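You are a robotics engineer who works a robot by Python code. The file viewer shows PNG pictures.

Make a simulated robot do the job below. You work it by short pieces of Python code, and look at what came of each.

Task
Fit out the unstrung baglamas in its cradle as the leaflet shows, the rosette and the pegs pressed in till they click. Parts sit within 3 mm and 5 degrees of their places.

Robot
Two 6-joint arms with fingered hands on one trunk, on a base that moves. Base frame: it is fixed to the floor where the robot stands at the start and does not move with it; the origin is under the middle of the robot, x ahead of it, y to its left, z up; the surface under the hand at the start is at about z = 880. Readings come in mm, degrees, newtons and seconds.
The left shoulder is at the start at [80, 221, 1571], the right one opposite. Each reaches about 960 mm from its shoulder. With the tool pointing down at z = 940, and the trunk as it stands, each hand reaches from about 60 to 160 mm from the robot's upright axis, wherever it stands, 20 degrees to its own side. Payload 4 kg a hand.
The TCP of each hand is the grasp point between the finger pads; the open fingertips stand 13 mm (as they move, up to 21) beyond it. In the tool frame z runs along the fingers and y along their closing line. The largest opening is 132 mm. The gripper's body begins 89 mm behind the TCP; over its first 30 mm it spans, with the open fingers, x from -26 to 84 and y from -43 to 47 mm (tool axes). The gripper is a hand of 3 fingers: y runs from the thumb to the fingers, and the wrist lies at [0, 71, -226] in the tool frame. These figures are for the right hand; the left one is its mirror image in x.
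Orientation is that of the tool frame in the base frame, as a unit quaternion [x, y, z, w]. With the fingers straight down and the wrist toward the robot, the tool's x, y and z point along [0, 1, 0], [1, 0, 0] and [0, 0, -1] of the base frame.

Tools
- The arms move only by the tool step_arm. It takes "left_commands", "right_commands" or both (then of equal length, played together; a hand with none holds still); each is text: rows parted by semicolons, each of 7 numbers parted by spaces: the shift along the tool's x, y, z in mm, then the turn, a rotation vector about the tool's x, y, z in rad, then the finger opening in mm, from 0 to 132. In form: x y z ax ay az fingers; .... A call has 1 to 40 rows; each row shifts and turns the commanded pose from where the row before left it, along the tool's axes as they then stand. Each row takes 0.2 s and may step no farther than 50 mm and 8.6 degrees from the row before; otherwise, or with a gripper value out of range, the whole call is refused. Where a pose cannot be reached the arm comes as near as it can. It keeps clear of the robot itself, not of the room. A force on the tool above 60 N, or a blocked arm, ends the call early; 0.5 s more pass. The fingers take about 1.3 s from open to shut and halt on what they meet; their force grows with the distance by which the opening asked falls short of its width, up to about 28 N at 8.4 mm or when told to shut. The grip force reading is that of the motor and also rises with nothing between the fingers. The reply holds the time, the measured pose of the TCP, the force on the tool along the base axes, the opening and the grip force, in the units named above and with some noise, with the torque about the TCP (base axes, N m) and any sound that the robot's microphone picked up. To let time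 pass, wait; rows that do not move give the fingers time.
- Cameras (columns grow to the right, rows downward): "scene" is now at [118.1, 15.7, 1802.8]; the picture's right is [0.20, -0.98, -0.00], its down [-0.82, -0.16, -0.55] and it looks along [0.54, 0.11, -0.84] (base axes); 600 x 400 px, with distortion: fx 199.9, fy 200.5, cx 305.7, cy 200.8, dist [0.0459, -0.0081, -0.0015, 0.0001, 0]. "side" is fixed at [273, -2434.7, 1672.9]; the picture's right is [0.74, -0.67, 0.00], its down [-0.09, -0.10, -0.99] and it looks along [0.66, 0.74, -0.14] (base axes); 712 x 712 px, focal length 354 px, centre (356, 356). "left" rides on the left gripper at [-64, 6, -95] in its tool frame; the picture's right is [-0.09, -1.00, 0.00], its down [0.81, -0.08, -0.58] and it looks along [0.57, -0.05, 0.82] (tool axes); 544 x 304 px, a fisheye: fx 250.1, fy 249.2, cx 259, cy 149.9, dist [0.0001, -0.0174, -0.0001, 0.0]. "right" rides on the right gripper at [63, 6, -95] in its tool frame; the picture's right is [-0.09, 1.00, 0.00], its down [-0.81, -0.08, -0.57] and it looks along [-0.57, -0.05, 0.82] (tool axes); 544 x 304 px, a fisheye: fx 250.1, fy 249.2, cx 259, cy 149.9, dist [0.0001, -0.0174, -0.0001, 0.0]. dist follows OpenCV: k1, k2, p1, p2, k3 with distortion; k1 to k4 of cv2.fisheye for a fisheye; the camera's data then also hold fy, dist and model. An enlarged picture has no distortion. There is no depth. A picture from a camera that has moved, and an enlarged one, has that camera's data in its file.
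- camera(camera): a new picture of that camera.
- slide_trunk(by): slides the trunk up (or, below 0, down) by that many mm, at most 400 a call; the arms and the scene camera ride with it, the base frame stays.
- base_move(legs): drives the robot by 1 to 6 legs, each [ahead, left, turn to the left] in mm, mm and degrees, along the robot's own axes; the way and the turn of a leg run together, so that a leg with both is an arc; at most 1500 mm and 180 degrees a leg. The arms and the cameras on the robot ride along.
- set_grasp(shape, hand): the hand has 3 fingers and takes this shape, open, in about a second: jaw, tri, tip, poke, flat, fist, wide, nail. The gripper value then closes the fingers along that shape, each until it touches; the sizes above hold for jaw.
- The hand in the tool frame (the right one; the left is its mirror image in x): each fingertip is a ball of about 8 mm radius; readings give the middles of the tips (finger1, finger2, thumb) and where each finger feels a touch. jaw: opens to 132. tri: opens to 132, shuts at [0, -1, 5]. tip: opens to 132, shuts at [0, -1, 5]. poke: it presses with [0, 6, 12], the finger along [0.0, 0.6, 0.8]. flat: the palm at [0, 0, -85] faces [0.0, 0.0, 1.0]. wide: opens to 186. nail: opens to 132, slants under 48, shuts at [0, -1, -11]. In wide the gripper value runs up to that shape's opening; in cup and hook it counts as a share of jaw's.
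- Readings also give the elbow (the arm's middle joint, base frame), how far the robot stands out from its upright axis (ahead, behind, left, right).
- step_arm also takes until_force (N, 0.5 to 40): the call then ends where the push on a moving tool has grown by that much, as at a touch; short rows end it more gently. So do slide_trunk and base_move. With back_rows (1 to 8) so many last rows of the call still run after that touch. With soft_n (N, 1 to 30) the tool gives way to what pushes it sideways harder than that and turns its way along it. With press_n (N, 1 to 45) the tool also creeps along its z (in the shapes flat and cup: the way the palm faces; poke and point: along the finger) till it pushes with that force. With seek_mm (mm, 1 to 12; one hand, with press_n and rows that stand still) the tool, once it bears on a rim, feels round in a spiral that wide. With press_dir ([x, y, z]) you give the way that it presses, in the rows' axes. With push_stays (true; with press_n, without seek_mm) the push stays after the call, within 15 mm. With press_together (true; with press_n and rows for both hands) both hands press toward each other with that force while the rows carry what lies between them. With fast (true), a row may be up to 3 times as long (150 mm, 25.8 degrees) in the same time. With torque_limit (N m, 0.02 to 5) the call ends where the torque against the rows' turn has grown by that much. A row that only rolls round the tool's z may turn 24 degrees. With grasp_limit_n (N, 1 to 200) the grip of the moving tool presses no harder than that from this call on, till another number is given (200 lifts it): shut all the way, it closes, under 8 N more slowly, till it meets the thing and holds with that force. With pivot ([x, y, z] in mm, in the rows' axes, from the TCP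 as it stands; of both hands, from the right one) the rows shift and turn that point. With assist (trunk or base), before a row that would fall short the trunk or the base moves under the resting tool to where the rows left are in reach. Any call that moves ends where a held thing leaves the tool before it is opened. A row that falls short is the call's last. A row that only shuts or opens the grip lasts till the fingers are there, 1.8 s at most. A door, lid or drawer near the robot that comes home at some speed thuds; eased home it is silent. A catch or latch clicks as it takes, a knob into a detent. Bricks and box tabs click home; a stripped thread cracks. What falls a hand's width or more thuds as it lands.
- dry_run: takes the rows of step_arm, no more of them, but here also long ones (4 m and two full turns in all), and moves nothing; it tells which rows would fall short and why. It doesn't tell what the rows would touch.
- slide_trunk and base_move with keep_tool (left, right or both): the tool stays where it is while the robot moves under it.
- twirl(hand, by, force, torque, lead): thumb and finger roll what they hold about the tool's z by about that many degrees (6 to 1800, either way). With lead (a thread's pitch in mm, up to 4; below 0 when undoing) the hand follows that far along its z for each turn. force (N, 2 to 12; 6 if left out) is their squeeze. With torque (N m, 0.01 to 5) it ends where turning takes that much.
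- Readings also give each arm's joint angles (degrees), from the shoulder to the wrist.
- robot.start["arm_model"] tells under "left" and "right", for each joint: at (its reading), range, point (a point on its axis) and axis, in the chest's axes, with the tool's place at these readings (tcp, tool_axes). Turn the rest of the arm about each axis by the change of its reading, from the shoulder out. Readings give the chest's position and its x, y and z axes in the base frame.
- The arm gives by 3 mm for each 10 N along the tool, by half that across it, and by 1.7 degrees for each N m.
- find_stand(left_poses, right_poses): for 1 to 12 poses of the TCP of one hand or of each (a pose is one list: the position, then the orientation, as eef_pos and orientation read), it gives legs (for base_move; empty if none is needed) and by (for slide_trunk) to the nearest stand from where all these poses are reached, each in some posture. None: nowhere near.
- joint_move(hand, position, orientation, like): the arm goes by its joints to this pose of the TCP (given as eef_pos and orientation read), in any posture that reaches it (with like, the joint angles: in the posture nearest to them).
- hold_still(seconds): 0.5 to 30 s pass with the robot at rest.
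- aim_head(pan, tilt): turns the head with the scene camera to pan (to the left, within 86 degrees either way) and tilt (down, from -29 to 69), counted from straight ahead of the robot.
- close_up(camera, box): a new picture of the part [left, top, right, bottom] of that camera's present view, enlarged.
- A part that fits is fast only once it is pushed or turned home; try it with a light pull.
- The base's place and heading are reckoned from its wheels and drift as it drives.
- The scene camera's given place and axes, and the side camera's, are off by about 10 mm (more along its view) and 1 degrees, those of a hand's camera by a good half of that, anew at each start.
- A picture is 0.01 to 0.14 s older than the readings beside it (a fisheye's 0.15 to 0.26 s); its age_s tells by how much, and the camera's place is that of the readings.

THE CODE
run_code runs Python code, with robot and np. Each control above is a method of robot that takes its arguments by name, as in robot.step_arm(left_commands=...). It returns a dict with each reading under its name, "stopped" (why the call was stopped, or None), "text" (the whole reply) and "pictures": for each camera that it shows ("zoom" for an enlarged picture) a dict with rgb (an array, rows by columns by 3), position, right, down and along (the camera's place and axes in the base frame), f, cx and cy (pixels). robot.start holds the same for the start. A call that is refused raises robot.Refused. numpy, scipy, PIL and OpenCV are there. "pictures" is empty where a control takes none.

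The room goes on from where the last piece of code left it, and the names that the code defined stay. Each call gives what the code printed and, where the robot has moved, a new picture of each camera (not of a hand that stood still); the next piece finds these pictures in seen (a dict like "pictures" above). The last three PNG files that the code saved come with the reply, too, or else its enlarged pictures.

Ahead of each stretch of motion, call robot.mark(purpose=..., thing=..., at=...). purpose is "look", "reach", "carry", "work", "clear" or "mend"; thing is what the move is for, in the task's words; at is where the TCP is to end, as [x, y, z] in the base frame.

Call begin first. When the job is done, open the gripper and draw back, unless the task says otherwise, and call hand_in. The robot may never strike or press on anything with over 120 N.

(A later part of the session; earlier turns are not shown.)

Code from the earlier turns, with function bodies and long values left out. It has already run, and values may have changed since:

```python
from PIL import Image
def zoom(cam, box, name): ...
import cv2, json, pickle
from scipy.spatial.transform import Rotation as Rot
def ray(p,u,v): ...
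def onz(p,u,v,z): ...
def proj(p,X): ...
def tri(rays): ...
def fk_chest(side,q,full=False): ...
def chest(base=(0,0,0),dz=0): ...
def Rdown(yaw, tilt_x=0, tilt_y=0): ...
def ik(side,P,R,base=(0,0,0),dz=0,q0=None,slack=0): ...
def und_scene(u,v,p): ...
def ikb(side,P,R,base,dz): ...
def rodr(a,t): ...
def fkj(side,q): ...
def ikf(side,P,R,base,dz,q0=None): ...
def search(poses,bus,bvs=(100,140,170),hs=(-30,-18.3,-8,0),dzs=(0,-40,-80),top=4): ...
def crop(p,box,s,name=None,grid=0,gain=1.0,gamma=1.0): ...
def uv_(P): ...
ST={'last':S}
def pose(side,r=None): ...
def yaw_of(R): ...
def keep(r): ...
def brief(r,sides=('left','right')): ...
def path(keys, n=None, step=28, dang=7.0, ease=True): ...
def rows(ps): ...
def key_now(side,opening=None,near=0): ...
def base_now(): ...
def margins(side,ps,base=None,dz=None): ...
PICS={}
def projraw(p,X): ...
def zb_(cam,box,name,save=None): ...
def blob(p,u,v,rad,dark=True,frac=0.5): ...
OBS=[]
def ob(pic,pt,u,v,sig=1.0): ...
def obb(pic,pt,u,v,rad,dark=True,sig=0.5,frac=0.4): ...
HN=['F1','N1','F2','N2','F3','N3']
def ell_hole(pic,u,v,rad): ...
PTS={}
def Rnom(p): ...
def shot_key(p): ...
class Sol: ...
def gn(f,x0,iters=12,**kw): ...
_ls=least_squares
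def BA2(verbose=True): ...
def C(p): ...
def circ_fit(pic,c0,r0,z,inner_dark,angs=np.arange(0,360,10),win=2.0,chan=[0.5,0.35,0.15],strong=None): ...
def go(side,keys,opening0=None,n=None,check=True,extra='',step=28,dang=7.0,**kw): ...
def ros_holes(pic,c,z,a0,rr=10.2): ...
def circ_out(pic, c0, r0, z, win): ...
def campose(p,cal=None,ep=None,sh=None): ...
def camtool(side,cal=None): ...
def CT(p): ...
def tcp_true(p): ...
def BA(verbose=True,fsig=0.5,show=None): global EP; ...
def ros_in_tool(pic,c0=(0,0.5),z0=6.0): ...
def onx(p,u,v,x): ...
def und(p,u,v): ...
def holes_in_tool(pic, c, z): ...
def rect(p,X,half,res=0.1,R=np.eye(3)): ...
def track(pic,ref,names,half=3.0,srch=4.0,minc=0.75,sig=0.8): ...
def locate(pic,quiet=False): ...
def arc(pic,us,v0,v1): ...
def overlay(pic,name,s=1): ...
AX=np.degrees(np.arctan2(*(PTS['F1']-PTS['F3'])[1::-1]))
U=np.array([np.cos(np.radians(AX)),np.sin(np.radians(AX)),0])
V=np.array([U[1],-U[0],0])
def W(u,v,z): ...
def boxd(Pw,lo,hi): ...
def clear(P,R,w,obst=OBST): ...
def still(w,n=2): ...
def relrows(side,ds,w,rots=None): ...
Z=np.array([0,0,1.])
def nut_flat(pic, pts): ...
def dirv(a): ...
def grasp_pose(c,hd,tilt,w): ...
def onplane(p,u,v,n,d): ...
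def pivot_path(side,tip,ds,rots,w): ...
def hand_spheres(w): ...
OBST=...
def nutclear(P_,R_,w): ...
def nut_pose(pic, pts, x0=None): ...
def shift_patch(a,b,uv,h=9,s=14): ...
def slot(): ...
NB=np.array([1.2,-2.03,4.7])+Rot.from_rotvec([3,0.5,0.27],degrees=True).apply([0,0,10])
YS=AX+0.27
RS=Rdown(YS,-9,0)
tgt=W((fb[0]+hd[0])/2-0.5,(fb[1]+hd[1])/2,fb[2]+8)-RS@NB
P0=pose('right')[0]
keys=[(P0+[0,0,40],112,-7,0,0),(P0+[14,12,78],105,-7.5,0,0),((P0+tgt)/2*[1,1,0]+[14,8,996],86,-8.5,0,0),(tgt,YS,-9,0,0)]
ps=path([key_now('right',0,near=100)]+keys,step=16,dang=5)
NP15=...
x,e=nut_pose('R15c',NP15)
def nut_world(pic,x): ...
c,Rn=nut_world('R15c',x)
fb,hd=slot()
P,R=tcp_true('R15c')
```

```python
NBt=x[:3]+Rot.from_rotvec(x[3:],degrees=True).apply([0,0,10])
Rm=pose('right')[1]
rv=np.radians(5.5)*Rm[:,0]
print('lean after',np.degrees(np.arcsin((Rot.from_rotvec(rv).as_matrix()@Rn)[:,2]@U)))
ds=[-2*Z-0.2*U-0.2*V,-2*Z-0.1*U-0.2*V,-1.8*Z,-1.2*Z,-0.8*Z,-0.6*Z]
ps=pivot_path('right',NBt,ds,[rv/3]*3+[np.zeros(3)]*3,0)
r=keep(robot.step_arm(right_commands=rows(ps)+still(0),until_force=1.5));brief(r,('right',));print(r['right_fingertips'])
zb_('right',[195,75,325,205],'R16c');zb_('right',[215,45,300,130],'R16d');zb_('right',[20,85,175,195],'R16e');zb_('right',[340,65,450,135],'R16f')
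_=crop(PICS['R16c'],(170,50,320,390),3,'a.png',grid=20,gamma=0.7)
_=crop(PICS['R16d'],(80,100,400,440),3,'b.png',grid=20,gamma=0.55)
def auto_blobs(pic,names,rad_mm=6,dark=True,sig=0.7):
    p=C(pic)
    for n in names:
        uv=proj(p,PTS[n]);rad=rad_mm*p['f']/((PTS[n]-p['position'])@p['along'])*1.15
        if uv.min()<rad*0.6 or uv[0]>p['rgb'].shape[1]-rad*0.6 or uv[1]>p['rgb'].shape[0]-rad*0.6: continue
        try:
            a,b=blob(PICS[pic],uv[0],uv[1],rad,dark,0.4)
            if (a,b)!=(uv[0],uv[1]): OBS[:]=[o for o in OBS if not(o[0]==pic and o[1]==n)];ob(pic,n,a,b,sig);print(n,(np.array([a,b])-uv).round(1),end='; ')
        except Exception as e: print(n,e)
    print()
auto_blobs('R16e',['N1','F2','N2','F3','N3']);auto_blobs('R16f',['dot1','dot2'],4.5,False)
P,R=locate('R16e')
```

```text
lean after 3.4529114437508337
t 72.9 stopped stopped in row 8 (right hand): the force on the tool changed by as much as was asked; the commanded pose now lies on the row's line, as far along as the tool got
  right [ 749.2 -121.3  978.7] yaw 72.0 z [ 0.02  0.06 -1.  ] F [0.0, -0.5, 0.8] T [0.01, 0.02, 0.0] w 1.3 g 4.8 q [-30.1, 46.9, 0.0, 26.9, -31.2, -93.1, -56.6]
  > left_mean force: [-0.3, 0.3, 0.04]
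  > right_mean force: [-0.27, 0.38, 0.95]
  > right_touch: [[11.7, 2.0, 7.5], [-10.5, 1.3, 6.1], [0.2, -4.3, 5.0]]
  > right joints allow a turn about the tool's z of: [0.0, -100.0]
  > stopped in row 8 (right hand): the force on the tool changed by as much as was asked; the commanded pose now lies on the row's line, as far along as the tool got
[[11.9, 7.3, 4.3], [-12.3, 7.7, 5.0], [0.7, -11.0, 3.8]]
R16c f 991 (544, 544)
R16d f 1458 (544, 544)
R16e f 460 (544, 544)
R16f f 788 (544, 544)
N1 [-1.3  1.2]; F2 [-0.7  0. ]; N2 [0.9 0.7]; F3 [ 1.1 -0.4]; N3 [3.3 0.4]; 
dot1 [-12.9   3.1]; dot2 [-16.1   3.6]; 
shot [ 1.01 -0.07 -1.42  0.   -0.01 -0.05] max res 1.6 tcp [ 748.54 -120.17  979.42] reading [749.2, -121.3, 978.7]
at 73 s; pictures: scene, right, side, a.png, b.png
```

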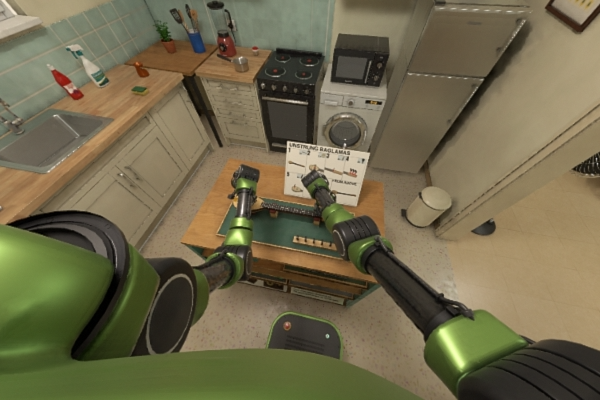

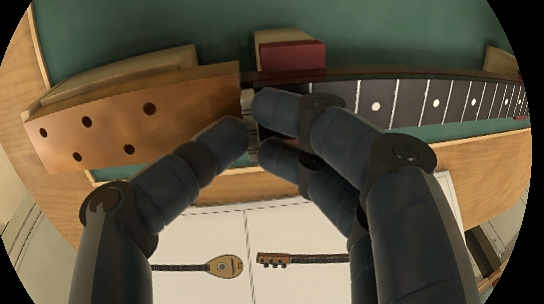

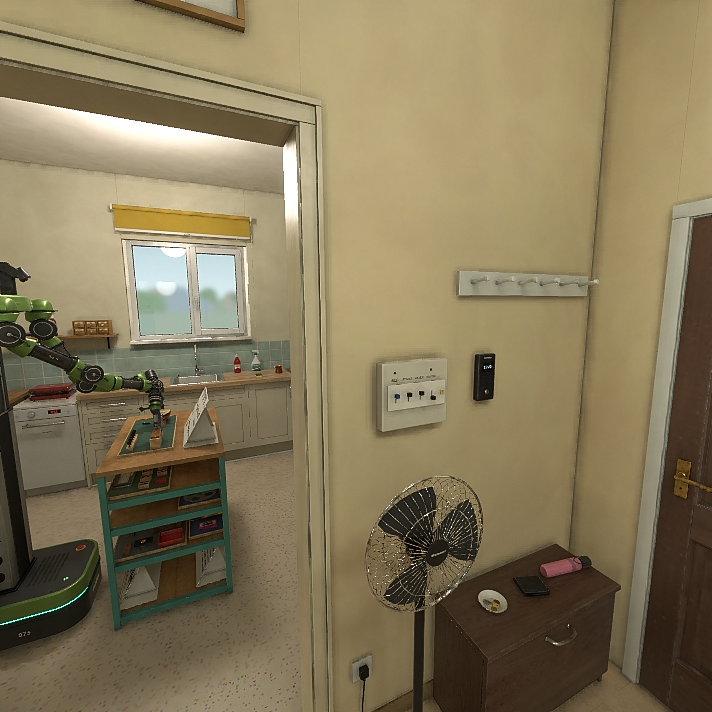

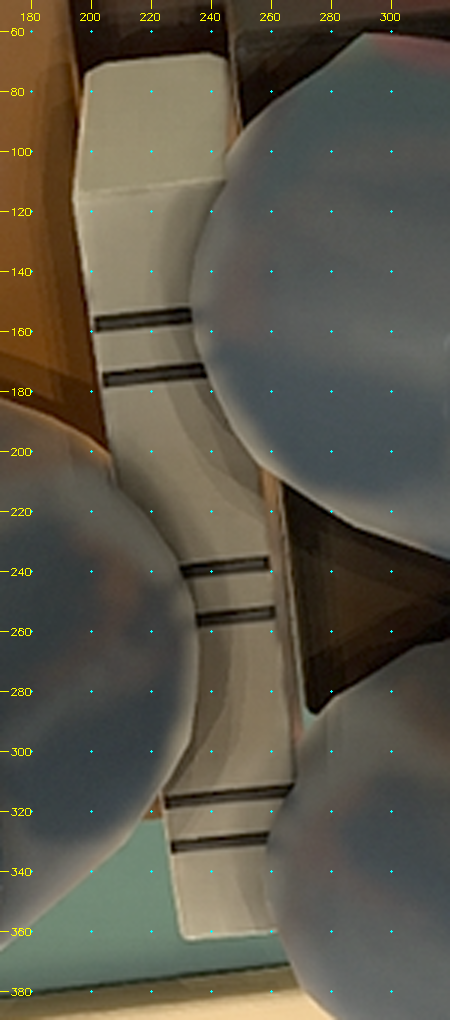

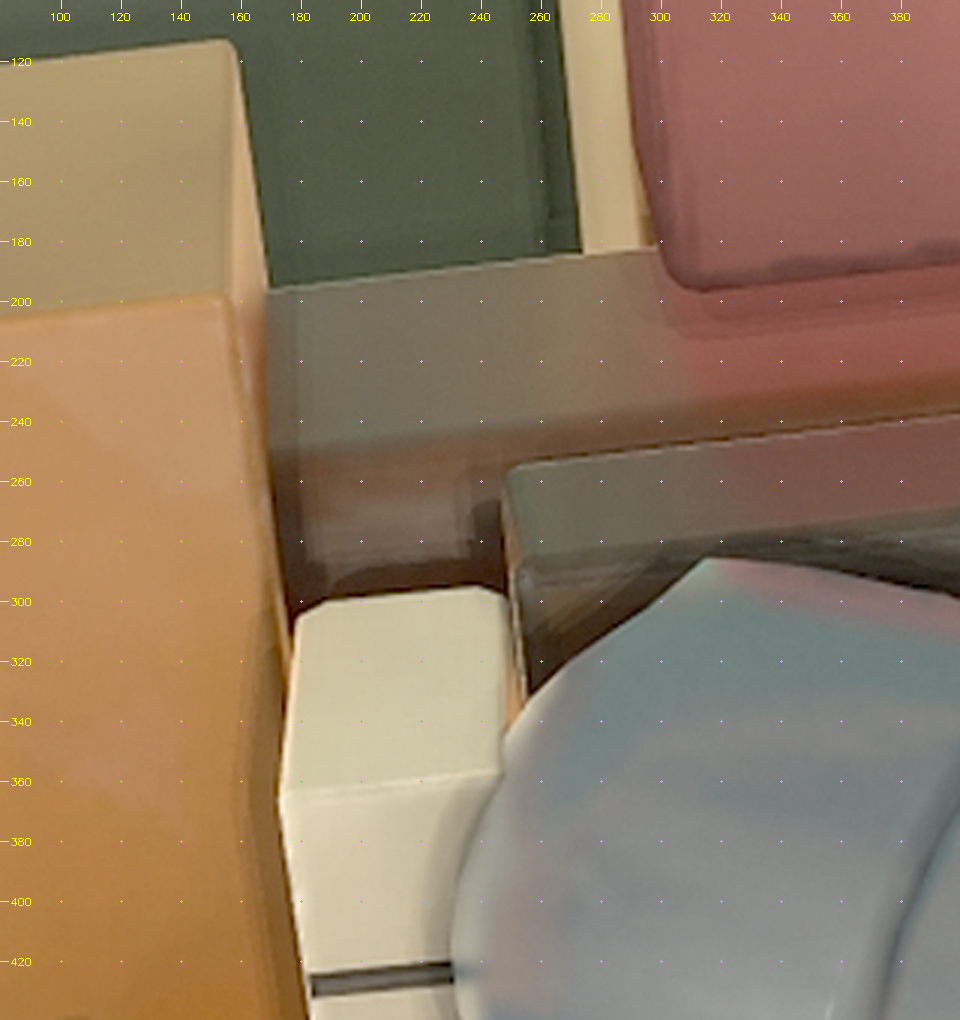

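```python
NP16=dict(nC=(194,115.5),nD=(245.5,109),nCb=(197,71.5),nDb=(244.5,65.5),nB=(229.5,363),g5=(246,315),g6=(248,330),g3=(237.5,239.5),g4=(239.5,255.5))
x,e=nut_pose('R16c',NP16);print(x,e);c,Rn=nut_world('R16c',x)
r=keep(robot.step_arm(right_commands="0 0 0 0 0 0 5; 0 0 0 0 0 0 5; 0 0 0 0 0 0 11; 0 0 0 0 0 0 11; 0 0 0 0 0 0 11"));brief(r,('right',));print(r['right_fingertips'])
ST['open_right']=11
zb_('right',[195,75,325,205],'R17c','a.png');zb_('right',[215,45,300,130],'R17d','b.png');zb_('right',[20,85,175,195],'R17e');zb_('right',[340,65,450,135],'R17f');
```

```text
[ 1.14 -2.34  4.88  1.42  1.33  0.09] 1.8784309707135662
nut lean (bottom toward fingerboard) 2.1  yaw 0.01 pitch 1.24
  top [113.81 748.09 974.41]
  bot [114.18 747.88 964.42]
  bot_fb_near [116.66 732.9  965.53]
  bot_fb_far [116.65 762.89 964.88]
  bot_hd_near [111.66 732.89 965.35]
t 75.2 stopped None
  right [ 749.  -119.9  980.5] yaw 71.9 z [ 0.02  0.06 -1.  ] F [0.1, 0.3, -0.7] T [0.03, -0.01, -0.04] w 11.7 g 0.1 q [-30.1, 46.6, 0.0, 27.6, -31.2, -93.4, -56.7]
  > left_mean force: [-0.09, 0.12, 0.09]
  > right_mean force: [-0.1, -0.19, 0.4]
  > right joints allow a turn about the tool's z of: [0.0, -100.0]
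[[11.3, 12.8, 4.4], [-11.0, 13.3, 5.6], [0.9, -15.2, 4.0]]
R17c f 991 (544, 544)
R17d f 1458 (544, 544)
R17e f 460 (544, 544)
R17f f 788 (544, 544)
at 75 s; pictures: scene, right, side, a.png, b.png
```

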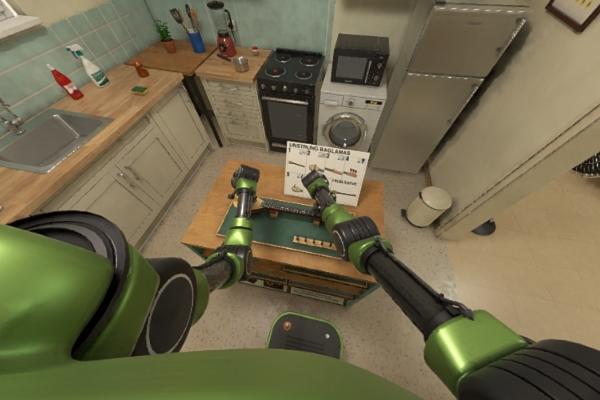

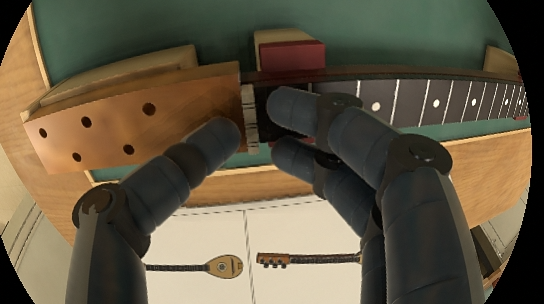

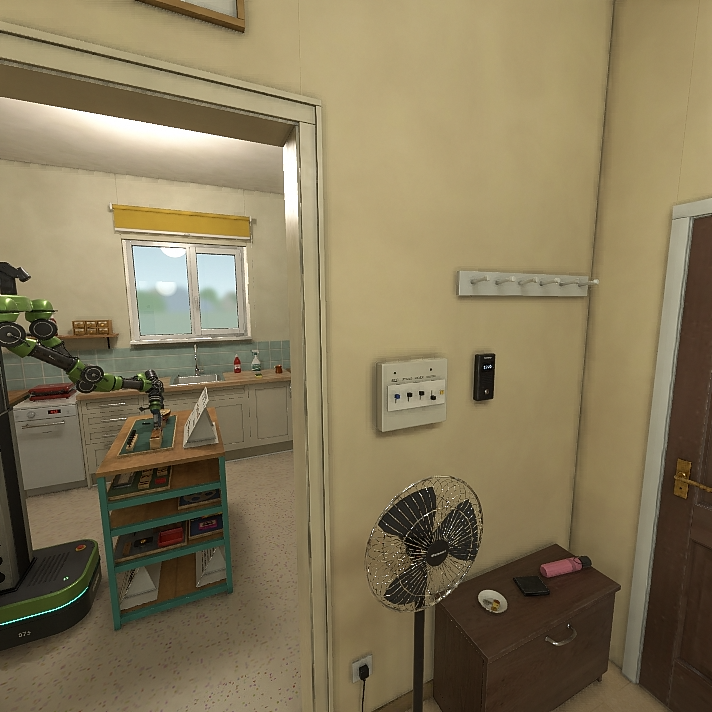

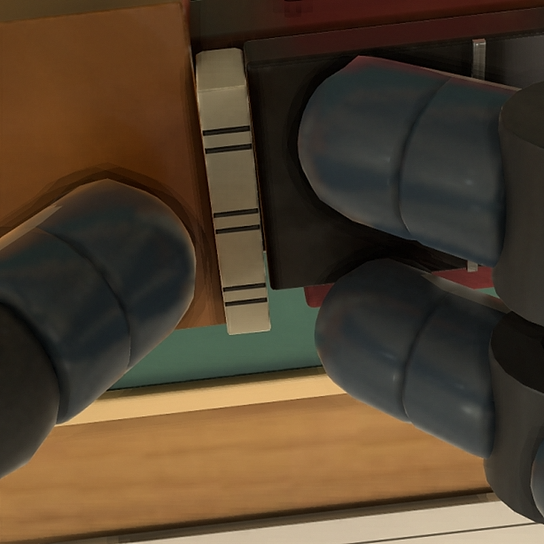

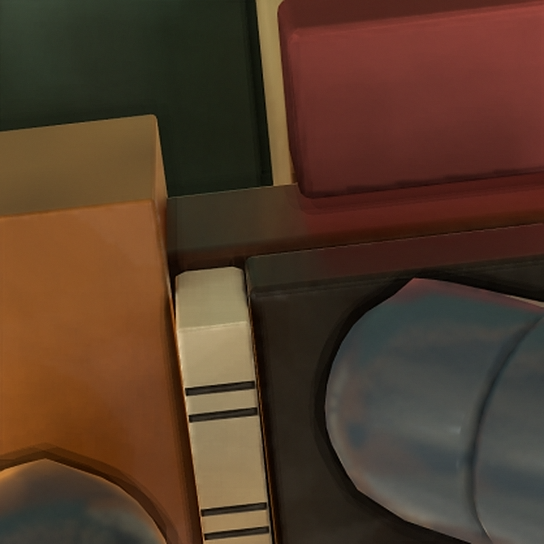

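```python
auto_blobs('R17e',['N1','F2','N2','F3','N3']);auto_blobs('R17f',['dot1','dot2'],4.5,False)
P,R=locate('R17e')
_=crop(PICS['R17c'],(170,30,320,350),3,'a.png',grid=20,gamma=0.7)
NP17=dict(g1=(225.5,130.5),g2=(228,149),g3=(235.5,213),g4=(237.5,230),g5=(244.5,287),g6=(246.5,302),nB=(228,334.5),nA=(270,331),nC=(196.5,90),nD=(245.5,84.5),nCb=(195.5,53),nDb=(242,47.5))
x,e=nut_pose('R17c',NP17);print(x,e);c,Rn=nut_world('R17c',x);print(slot())
print('fb bottom corner (floor of slot)',uv_(onplane(C('R17d'),247,256,V,732.9)))
```

```text
N1 [-2.2  0.3]; F2 [-2.5  1. ]; N2 [-4.1  0.3]; F3 [-4.1  1. ]; N3 [-5.9  0.5]; 
dot1 [2.8 1. ]; dot2 [5.5 0.7]; 
shot [ 0.05 -0.26  0.98  0.    0.02 -0.03] max res 1.1 tcp [ 748.61 -119.97  979.14] reading [749.0, -119.9, 980.5]
[ 1.07 -2.59 10.57  3.2   0.23  0.57] 1.4103160501427396
nut lean (bottom toward fingerboard) 0.3  yaw 0.57 pitch 0.15
  top [114.12 748.17 968.43]
  bot [114.17 748.15 958.43]
  bot_fb_near [116.81 733.17 959.18]
  bot_fb_far [116.51 763.17 959.11]
  bot_hd_near [111.81 733.12 959.16]
(array([117.09, 746.72, 963.64]), array([111.24, 746.51, 961.18]))
fb bottom corner (floor of slot) [117.14 732.9  956.77]
at 75 s; pictures: a.png
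```

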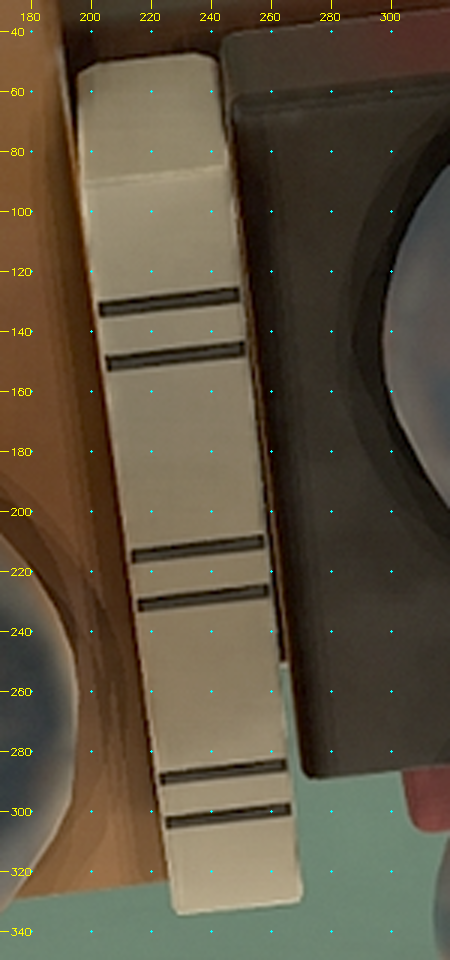

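```python
uv=projraw(seen['side'],W(114,747,966))[0];print(uv)
zb_('side',[uv[0]-10,uv[1]-8,uv[0]+14,uv[1]+12],'S3')
p=C('S3');print({n:proj(p,PTS[n]).round(1).tolist() for n in ('fbN','fbF','hFF','hFN','F1','N1')})
q=proj(p,W(114,747,966)).astype(int)
_=crop(PICS['S3'],(q[0]-90,q[1]-60,q[0]+90,q[1]+70),5,'a.png',grid=20,gamma=0.7)
for v in (746.6-15.07,746.6+15.07,748.2-15.07,748.2+15.07): print(v,proj(p,W(111.7,v,968.3)),proj(p,W(116.7,v,968.3)))
uv=projraw(seen['scene'],W(114,747,966))[0]
zb_('scene',[uv[0]-14,uv[1]-12,uv[0]+14,uv[1]+8],'C5','b.png');
```

```text
[155.54 426.7 ]
S3 f 5661 (712, 712)
{'fbN': [302.7, 359.4], 'fbF': [386.1, 347.5], 'hFF': [403.1, 357.0], 'hFN': [282.6, 372.2], 'F1': [368.3, 380.0], 'N1': [302.0, 404.4]}
731.53 [295.93 351.9 ] [297.23 347.81]
761.6700000000001 [387.47 339.96] [388.57 335.92]
733.13 [300.81 351.26] [302.11 347.18]
763.2700000000001 [392.3  339.33] [393.39 335.3 ]
C5 f 3258 (396, 600)
at 75 s; pictures: a.png, b.png
```

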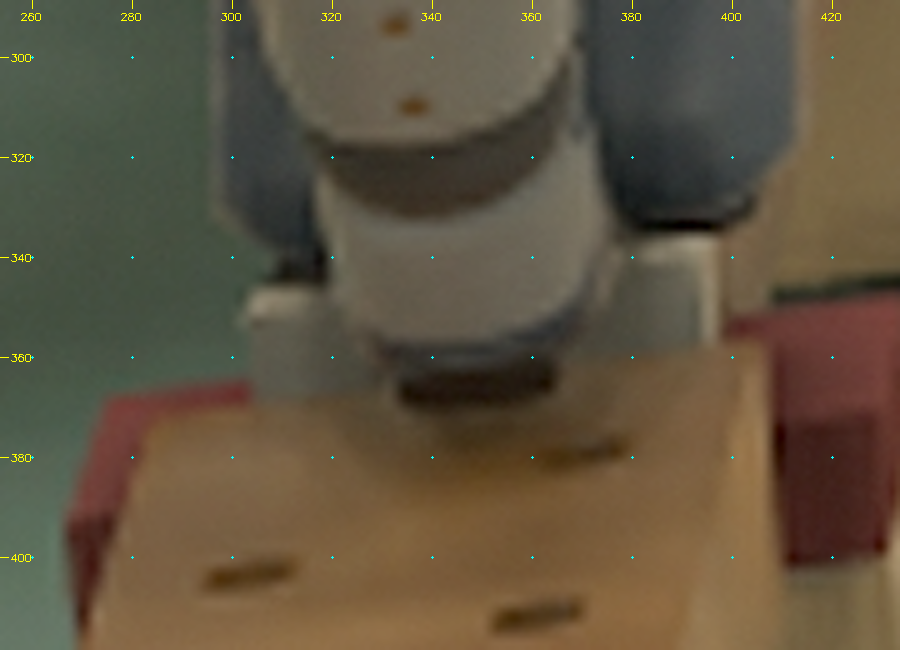

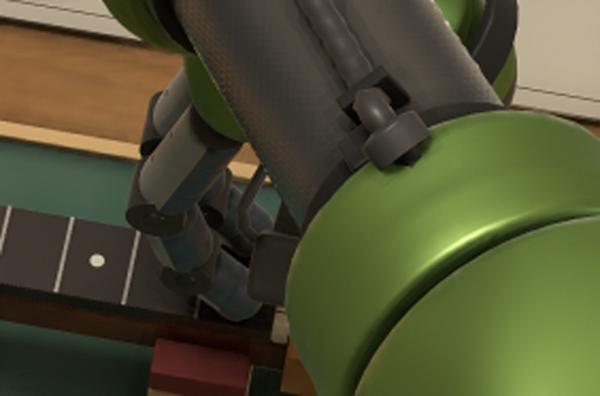

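```python
robot.mark(purpose="work",thing="nut: centre it in its slot",at=[747,-119.5,979])
r=keep(robot.step_arm(right_commands="0 -0.6 0 0 0 0 0; 0 0 0 0 0 0 0; 0 0 0 0 0 0 0; 0 0 0 0 0 0 0",grasp_limit_n=5));brief(r,('right',));print(r['right_fingertips'])
ST['open_right']=0
zb_('right',[195,75,325,205],'R18c','a.png');
```

```text
t 76.3 stopped None
  right [ 748.3 -120.9  980. ] yaw 72.0 z [ 0.02  0.06 -1.  ] F [-0.8, 1.1, 0.3] T [0.01, 0.01, 0.03] w 0.1 g 4.2 q [-30.0, 46.0, 0.0, 29.0, -31.3, -94.0, -57.2]
  > left_mean force: [-0.1, 0.05, -0.09]
  > right_mean force: [-0.14, 0.29, 0.94]
  > right joints allow a turn about the tool's z of: [0.0, -100.0]
[[12.0, 4.7, 3.8], [-12.7, 4.6, 4.7], [1.0, -5.2, 2.0]]
R18c f 991 (544, 544)
at 76 s; pictures: scene, right, side, a.png
```

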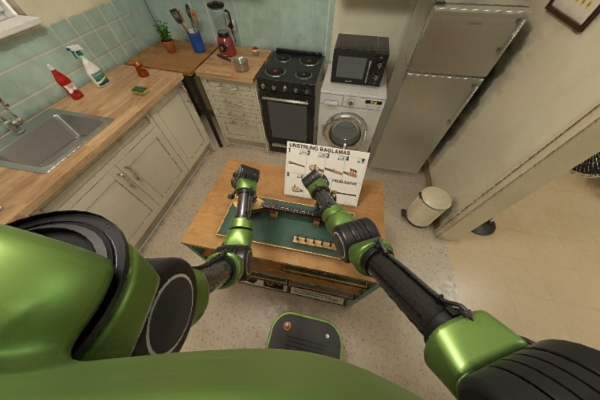

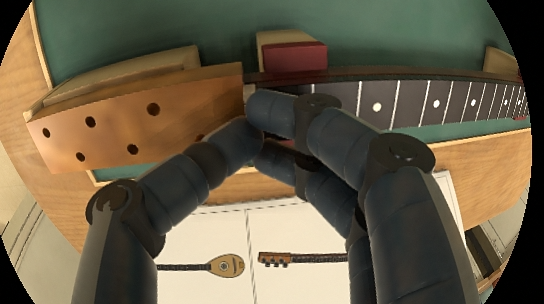

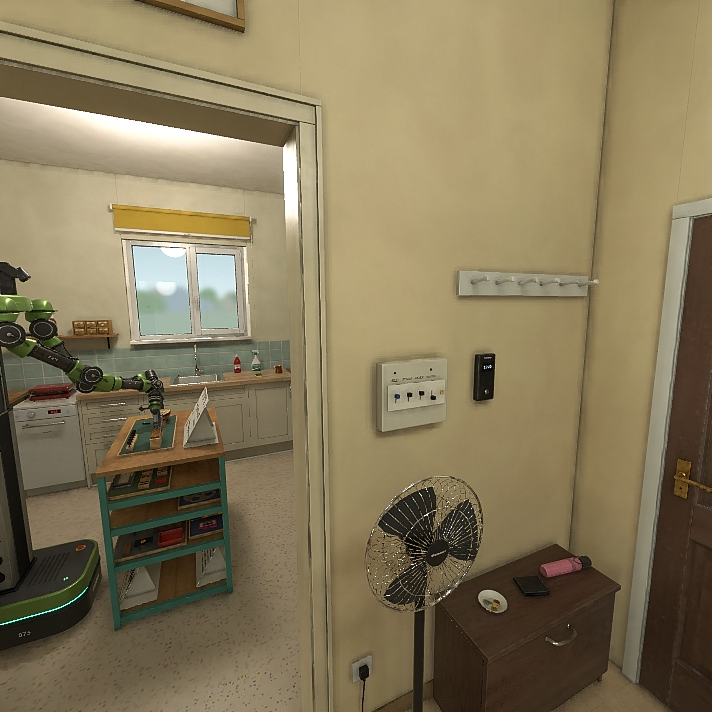

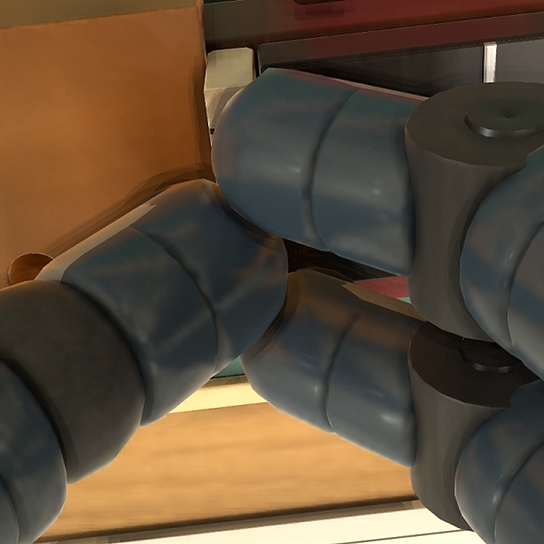

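```python
ds=[-0.8*Z,-0.8*V,-0.8*V,-0.6*V]
r=keep(robot.step_arm(right_commands=relrows('right',ds,0)+still(0),until_force=7));brief(r,('right',));print(r['right_fingertips'])
zb_('right',[215,45,300,130],'R19d','a.png');Image.fromarray(PICS['R17d']['rgb']).save('b.png')
zb_('right',[20,85,175,195],'R19e');zb_('right',[340,65,450,135],'R19f')
auto_blobs('R19e',['N1','F2','N2','F3','N3']);auto_blobs('R19f',['dot1','dot2'],4.5,False)
P,R=locate('R19e');print(uv_(P),uv_(tcp_true('R17e')[0]))
```

```text
t 77.7 stopped None
  right [ 747.2 -120.5  980.2] yaw 71.9 z [ 0.02  0.06 -1.  ] F [-0.5, -1.4, 4.7] T [-0.03, 0.01, 0.03] w 0.1 g 5.1 q [-30.2, 46.0, 0.0, 28.8, -31.3, -93.9, -57.0]
  > left_mean force: [0.1, -0.09, -0.12]
  > right_mean force: [-0.03, -0.57, 4.3]
  > right_touch: [-, -, [-0.3, -2.0, 9.2]]
  > right joints allow a turn about the tool's z of: [0.0, -100.0]
[[12.0, 4.7, 3.8], [-12.7, 4.6, 4.7], [-0.1, -4.5, 3.2]]
R19d f 1458 (544, 544)
R19e f 460 (544, 544)
R19f f 788 (544, 544)
N1 [-4.2 -1. ]; F2 [-4.  -1.2]; N2 [-4.1 -1.6]; F3 [-3.9 -1.6]; N3 [-3.9 -1.8]; 
dot1 [-10.3  -0. ]; dot2 [-11.3   0.5]; 
shot [ 1.11  0.21 -0.39  0.    0.05 -0.1 ] max res 1.2 tcp [ 746.88 -120.33  980.42] reading [747.2, -120.5, 980.2]
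[115.18 747.69 980.42] [116.06 749.23 979.14]
at 78 s; pictures: scene, side, a.png, b.png
```

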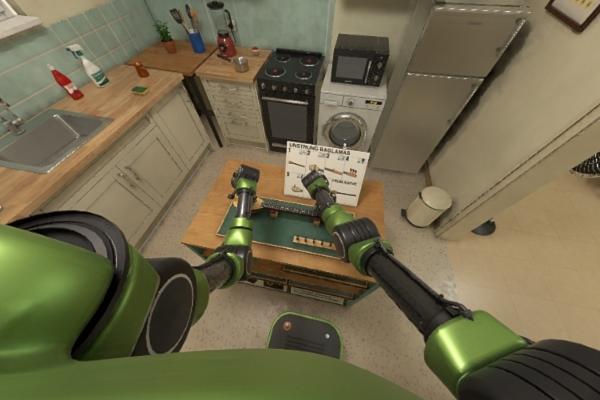

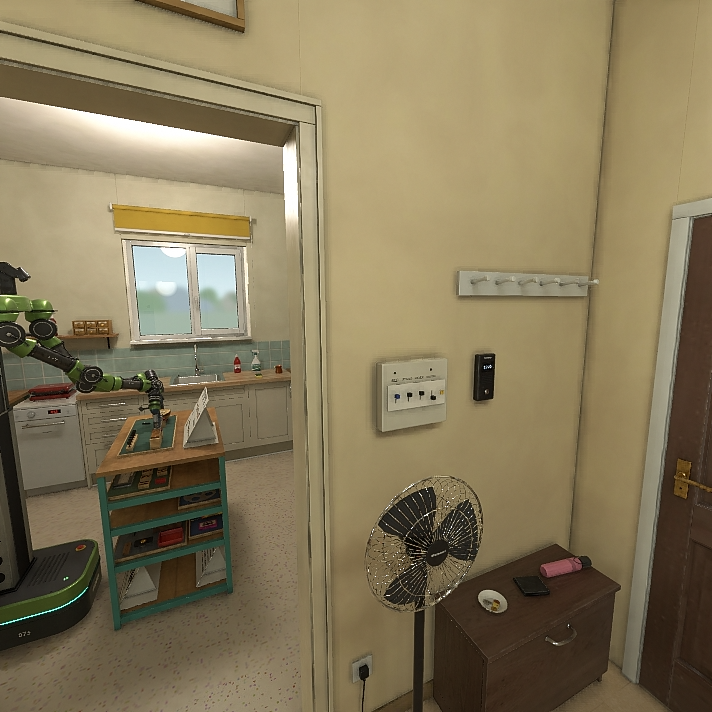

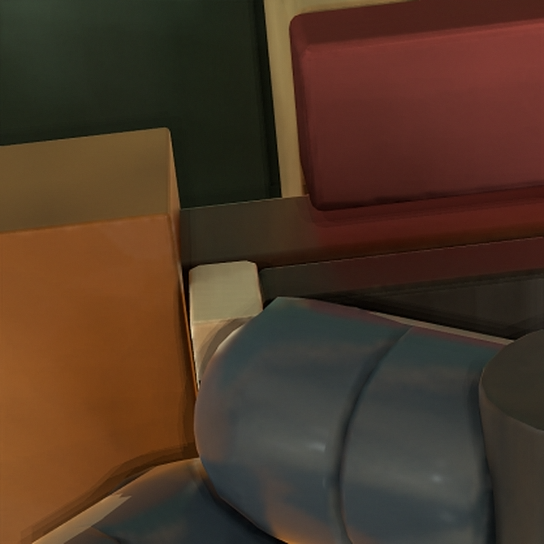

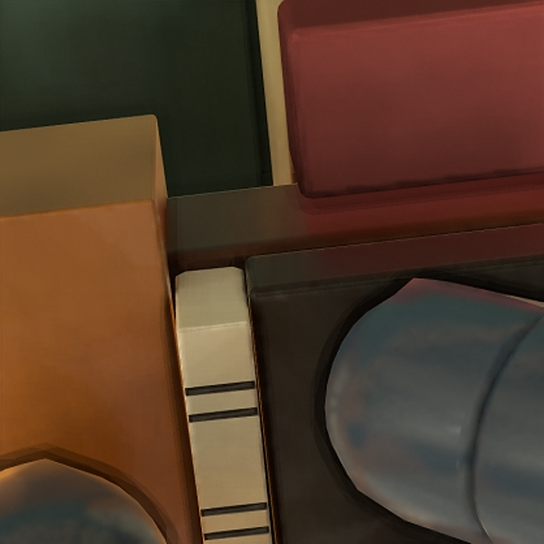

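```python
rk=(uv_(PTS['rkRF'])+uv_(PTS['rkRN']))/2;rkl=(uv_(PTS['rkLF'])+uv_(PTS['rkLN']))/2;print(rk,rkl)
ZR=rk[2]
PEG=[W(rk[0]+(rkl[0]-rk[0])*t,rk[1]+(rkl[1]-rk[1])*t,ZR) for t in (np.arange(6)[::-1]*40+20)/240]
print([uv_(p).round(1).tolist() for p in PEG])
TILT=-2.5
def pick_pose(i,up=0):
    R=Rdown(AX,TILT,0);return PEG[i]+[0,0,28+up]-R@np.array([0,-0.7,4.8])
P0=pose('right')[0]
keys=[(P0+[0,0,9],AX,-3.4,0,0),(W(135,712,988),AX+1,-3,0,15),(W(195,640,970),AX+1,TILT,0,15),(pick_pose(0,21),AX,TILT,0,15)]
ps=path([key_now('right',0,near=72)]+keys,step=22);print(margins('right',ps))
print(robot.dry_run(right_commands=rows(ps))['text'])
```

```text
[ -8.29 616.75 908.63] [231.67 616.44 908.63]
[[211.7, 616.5, 908.6], [171.7, 616.5, 908.6], [131.7, 616.6, 908.6], [91.7, 616.6, 908.6], [51.7, 616.7, 908.6], [11.7, 616.7, 908.6]]
(array([12., 16., 17., 17., 14., 12., 11., 10.,  9.,  9.,  8.,  8.,  8.]), array([ -45.,   34.,    0.,   46.,  -27., -107.,  -47.]))
every row is in reach
right fingertips at the last pose, as now bent (base frame): [[640.0, 20.0, 958.0], [663.0, 13.0, 958.0], [649.0, 7.0, 958.0]]
at 78 s; pictures: scene, side
```

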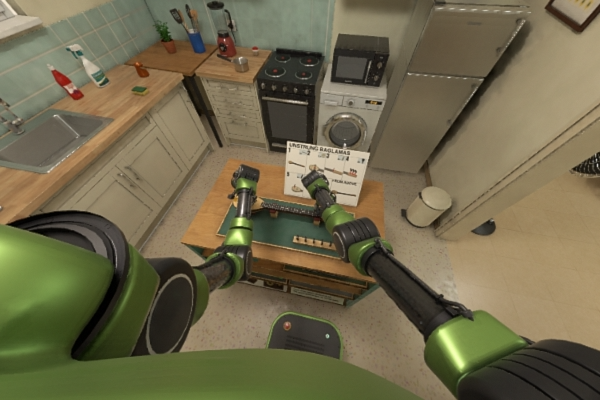

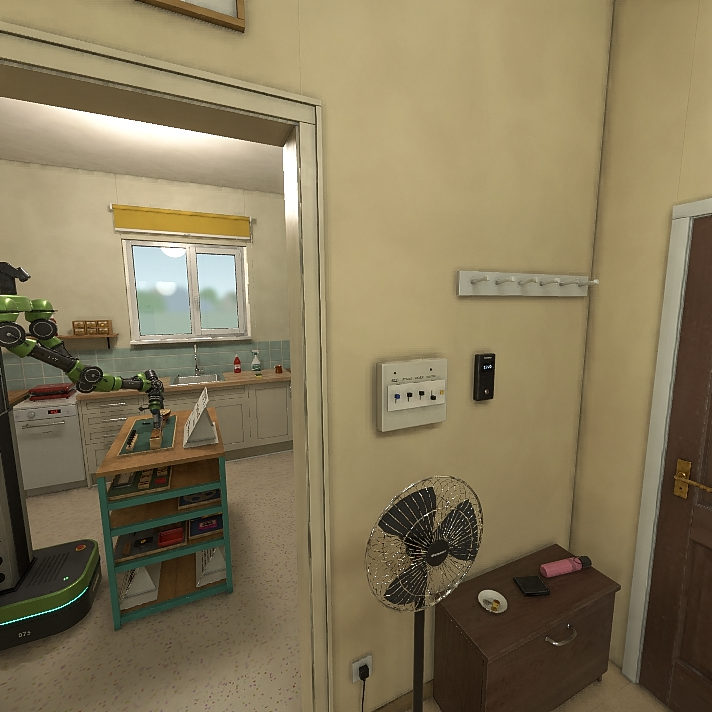

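```python
robot.mark(purpose="reach",thing="peg 1",at=list(map(float,pick_pose(0).round(1))))
keys[-1]=(pick_pose(0,22.5),AX,TILT,0,15)
r=go('right',keys,opening0=0,step=22,extra=still(15))
zb_('right',[190,50,330,190],'P1a','a.png');zb_('right',[40,30,330,200],'P1b','b.png')
uv=projraw(seen['scene'],W(114,747,966))[0]
zb_('scene',[uv[0]-12,uv[1]-9,uv[0]+24,uv[1]+12],'C6','c.png');
```

```text
t 81.3 stopped None
  right [650.7  11.7 963.1] yaw 72.5 z [ 0.01  0.04 -1.  ] F [-0.7, 1.0, 0.0] T [-0.02, -0.01, -0.06] w 14.5 g 0.0 q [-45.6, 33.5, 0.0, 48.4, -27.1, -108.1, -47.8]
  > left_mean force: [0.16, 0.26, -0.3]
  > right_mean force: [-0.2, -0.12, -0.07]
  > right joints allow a turn about the tool's z of: [220.0, -120.0]
  rows 12 min margin 7.0 err [-1.13 -0.6  -0.86] tips [[11.4, 15.5, 5.3], [-11.8, 14.7, 5.3], [0.4, -15.2, 4.1]]
P1a f 892 (544, 544)
P1b f 313 (544, 544)
C6 f 3258 (396, 600)
at 81 s; pictures: scene, right, side, a.png, b.png, c.png
```

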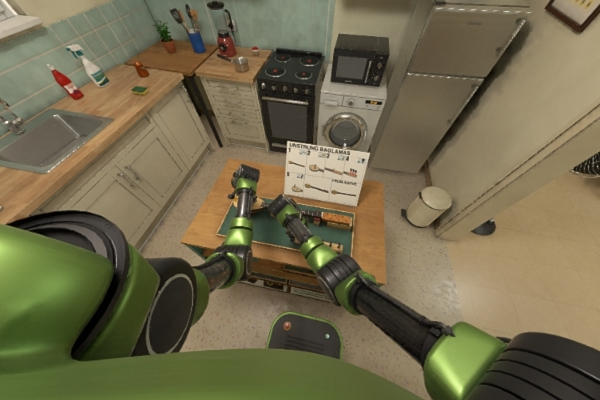

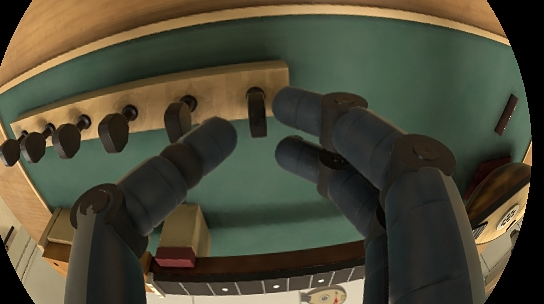

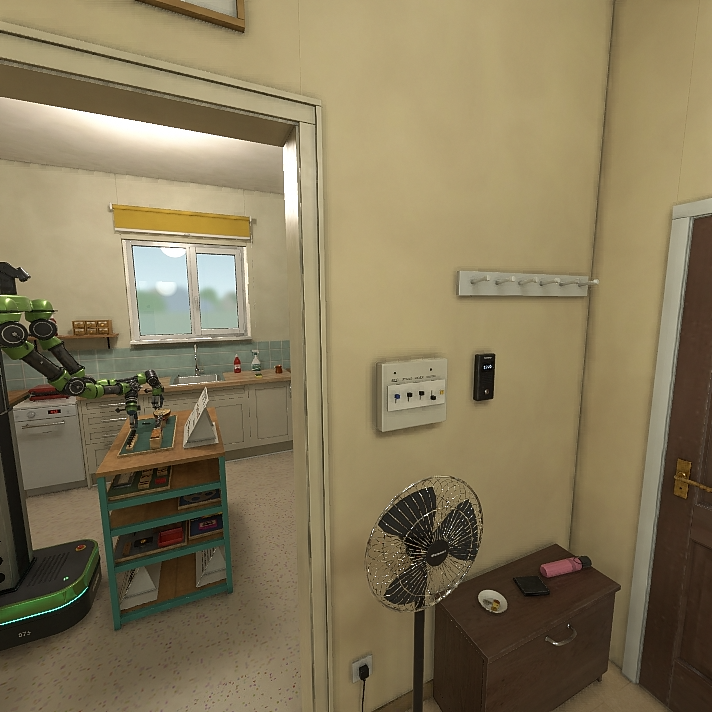

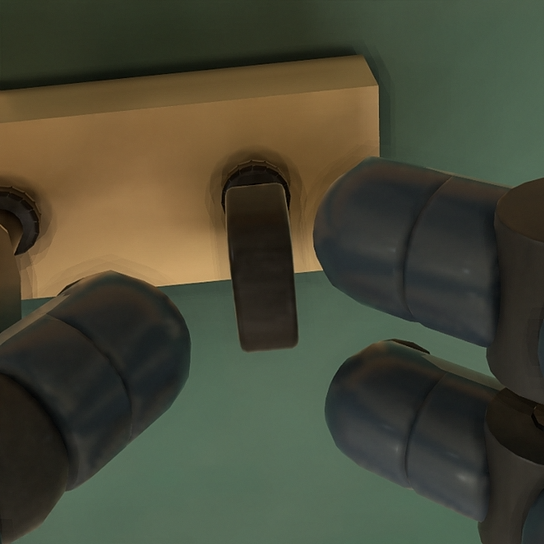

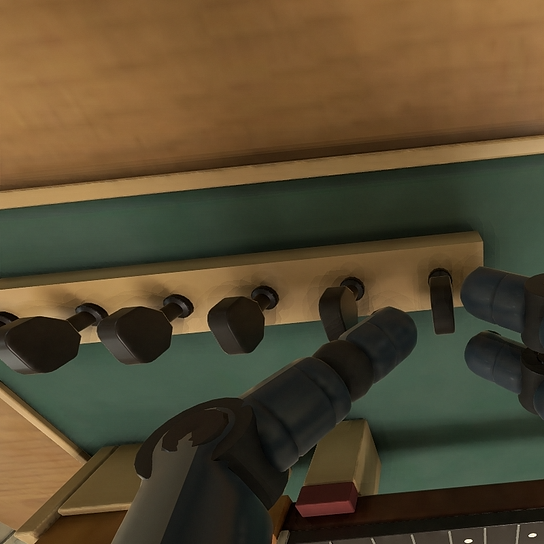

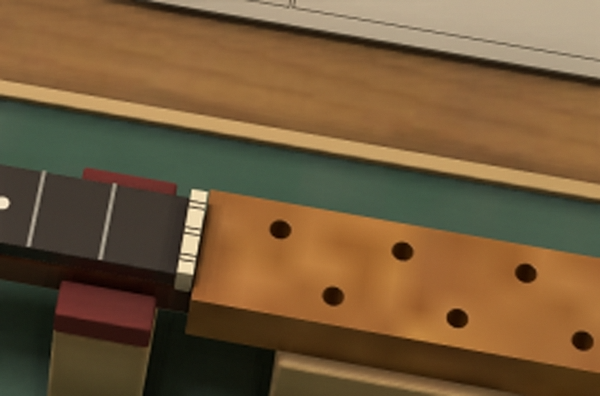

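```python
from scipy.spatial import ConvexHull
from scipy.ndimage import map_coordinates, gaussian_filter
def cyl(r,z0,z1,n=32):
    a=np.arange(n)*2*np.pi/n;return np.r_[np.c_[r*np.cos(a),r*np.sin(a),np.full(n,z0)],np.c_[r*np.cos(a),r*np.sin(a),np.full(n,z1)]]
PD=dict(L=14.0,rs=3.0,rc=5.2,hc=3.0,rst=2.9,t=3.45)
def peg_parts(shank=True):
    o=[(3.75,14),(9.85,21.2),(9.85,30.7),(9.2,32.4),(8.0,33.9),(6.5,35.0),(5.0,35.4)]
    pad=np.array([(s*x,y,z) for x,z in o for s in (1,-1) for y in (PD['t'],-PD['t'])])
    parts=[pad,cyl(PD['rc'],0,PD['hc']),cyl(PD['rst'],PD['hc'],14)]
    if shank: parts.append(np.r_[cyl(PD['rs'],-PD['L']+0.8,0),cyl(PD['rs']-0.8,-PD['L'],-PD['L'])])
    return parts
def finger_mask(p,grow=1.2):
    # p: camera in the tool frame
    st=p['state'];tips=np.array(st[p['cam']+'_fingertips']);m=np.zeros(p['rgb'].shape[:2],np.uint8)
    for i,t in enumerate(tips):
        ch=[(t,8.4),(t+[0,14.5,-17.5],9.5),(t+[0,25.5,-47],12)] if i<2 else [(t,8.4),(t+[0,-12,-16.5],9.3),(t+[0,-30,-45],12)]
        for (a,ra),(b,rb) in zip(ch,ch[1:]):
            for s in np.linspace(0,1,12):
                c=a+(b-a)*s;r_=ra+(rb-ra)*s+grow;d=c-p['position'];D=np.linalg.norm(d);d/=D;e1=np.cross(d,[0,1,0]);e1/=np.linalg.norm(e1);e2=np.cross(d,e1);th=np.radians(np.arange(0,360,20))[:,None]
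                Q=c+r_*(np.cos(th)*e1+np.sin(th)*e2)
                if ((Q-p['position'])@p['along']).min()<5: continue
                cv2.fillConvexPoly(m,np.clip(proj(p,Q),-4000,4000).round().astype(np.int32),1)
    return m
def sil(p,parts_w,mask,stepx=5):
    # sample points on the outer outline of a union of convex parts
    hulls=[];out=[]
    for Vw in parts_w:
        uv=proj(p,Vw);h=ConvexHull(uv);hulls.append(h)
    for k,(Vw,h) in enumerate(zip(parts_w,hulls)):
        vs=h.vertices;uv=h.points;acc=0
        for i,j in zip(vs,np.roll(vs,-1)):
            d=uv[j]-uv[i];L=np.linalg.norm(d);n=np.array([d[1],-d[0]])/max(L,1e-9);ts=np.arange(acc,L,stepx);acc=(acc-L)%stepx
            for t in ts/max(L,1e-9):
                q=uv[i]+d*t
                if not(3<q[0]<mask.shape[1]-4 and 3<q[1]<mask.shape[0]-4) or mask[int(q[1]),int(q[0])]: continue
                if any((hh.equations[:,:2]@(q+n*1.0)+hh.equations[:,2]).max()<1.0 for kk,hh in enumerate(hulls) if kk!=k): continue
                out.append((k,i,j,t,n))
    return out
def edge_find(img,q,n,R):
    s=np.arange(-R,R+.01,0.5);pts=q[:,None,:]+s[None,:,None]*n[:,None,:]
    v=np.stack([map_coordinates(img[...,c],[pts[...,1],pts[...,0]],order=1,mode='nearest') for c in range(3)],-1)
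    g=np.linalg.norm(np.gradient(v,axis=1),axis=2);gw=g*np.exp(-0.5*(s/(R*0.9))**2);i=gw[:,1:-1].argmax(1)+1;k=np.arange(len(q))
    a,b,c=g[k,i-1],g[k,i],g[k,i+1];off=np.clip(0.5*(a-c)/np.minimum(a-2*b+c,-1e-9),-1,1)
    return s[i]+0.5*off,b
def fit_peg(pics,x0,sig,shank=False,Rs=(14,9,5,3,2),save=None,R0=np.diag([1.,-1,-1])):
    # x: collar origin in the tool frame and a small turn (deg) from the upright peg
    parts=peg_parts(shank);x=np.array(x0,float);x0=x.copy();sig=np.array(sig,float)
    def world(x): Rp=Rot.from_rotvec(x[3:],degrees=True).as_matrix()@R0;return [x[:3]+v@Rp.T for v in parts]
    ps_=[CT(n) for n in pics];ms=[finger_mask(p) for p in ps_];ims=[gaussian_filter(np.sqrt(p['rgb'].astype(float))*16,(0.9,0.9,0)) for p in ps_]
    for R in Rs:
        Wd=world(x);T=[]
        for p,m,im in zip(ps_,ms,ims):
            S_=sil(p,Wd,m);n=np.array([s[4] for s in S_])
            X=np.array([Wd[k][i]*(1-t)+Wd[k][j]*t for k,i,j,t,_ in S_]);q=proj(p,X);d,g=edge_find(im,q,n,R*p['f']/900)
            L=np.array([parts[k][i]*(1-t)+parts[k][j]*t for k,i,j,t,_ in S_]);T.append((p,L,q+d[:,None]*n,n,np.clip(g/4,0,1)))
        def f(x):
            Rp=Rot.from_rotvec(x[3:],degrees=True).as_matrix()@R0
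            return np.r_[np.concatenate([((proj(p,x[:3]+L@Rp.T)-q)*n).sum(1)*w/1.5 for p,L,q,n,w in T]),(x-x0)/sig]
        s=_ls(f,x,loss='cauchy',f_scale=max(0.7,R/5));x=s.x
    sd=np.sqrt(np.diag(np.linalg.pinv(s.jac.T@s.jac)))
    if save:
        p,L,q,n,w=T[0];im=cv2.resize(((p['rgb']/255.)**0.65*255).astype(np.uint8),None,fx=2,fy=2,interpolation=cv2.INTER_CUBIC);Rp=Rot.from_rotvec(x[3:],degrees=True).as_matrix()@R0
        uv=proj(p,x[:3]+L@Rp.T)
        for a in uv: cv2.circle(im,(int(round(a[0]*2+.5)),int(round(a[1]*2+.5))),1,(255,255,0),-1)
        c=(uv.mean(0)*2).astype(int);x_=np.clip(c[0]-300,0,im.shape[1]-600);y_=np.clip(c[1]-380,0,im.shape[0]-760)
        Image.fromarray(im[y_:y_+760,x_:x_+600]).save(save)
    print('peg',x,'+-',sd,'res',np.median(np.abs(s.fun)).round(2),'n',len(s.fun))
    return x
def guess_peg(pic,Xw,yaw=None):
    P,R=tcp_true(pic);yaw=AX if yaw is None else yaw
    return np.r_[R.T@(Xw-P),Rot.from_matrix(R.T@Rdown(yaw)).as_rotvec(degrees=True)]
g=guess_peg('P1a',PEG[0]);print(g)
x=fit_peg(['P1a'],g,[1.5,1.5,1.0,0.5,0.5,3],save='a.png')
ob('P1a','rkLN',379,84,1.0);auto_blobs('P1b',['dot1','dot2'],4.5,False,1.0)
P,R=locate('P1a');print(guess_peg('P1a',PEG[0]))
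```

```text
[-2.32 -1.41 53.98  2.38 -0.3   0.45]
peg [ 0.19 -0.94 43.76  2.43 -6.82  0.35] +- [0.24 0.09 0.62 0.15 0.38 0.37] res 0.29 n 101

shot [-0.15 -0.4  -0.11  0.01 -0.   -0.  ] max res 0.4 tcp [649.04  11.67 962.49] reading [650.7, 11.7, 963.1]
[-2.75 -1.29 53.84  2.38 -0.31  0.46]
at 81 s; pictures: a.png
```

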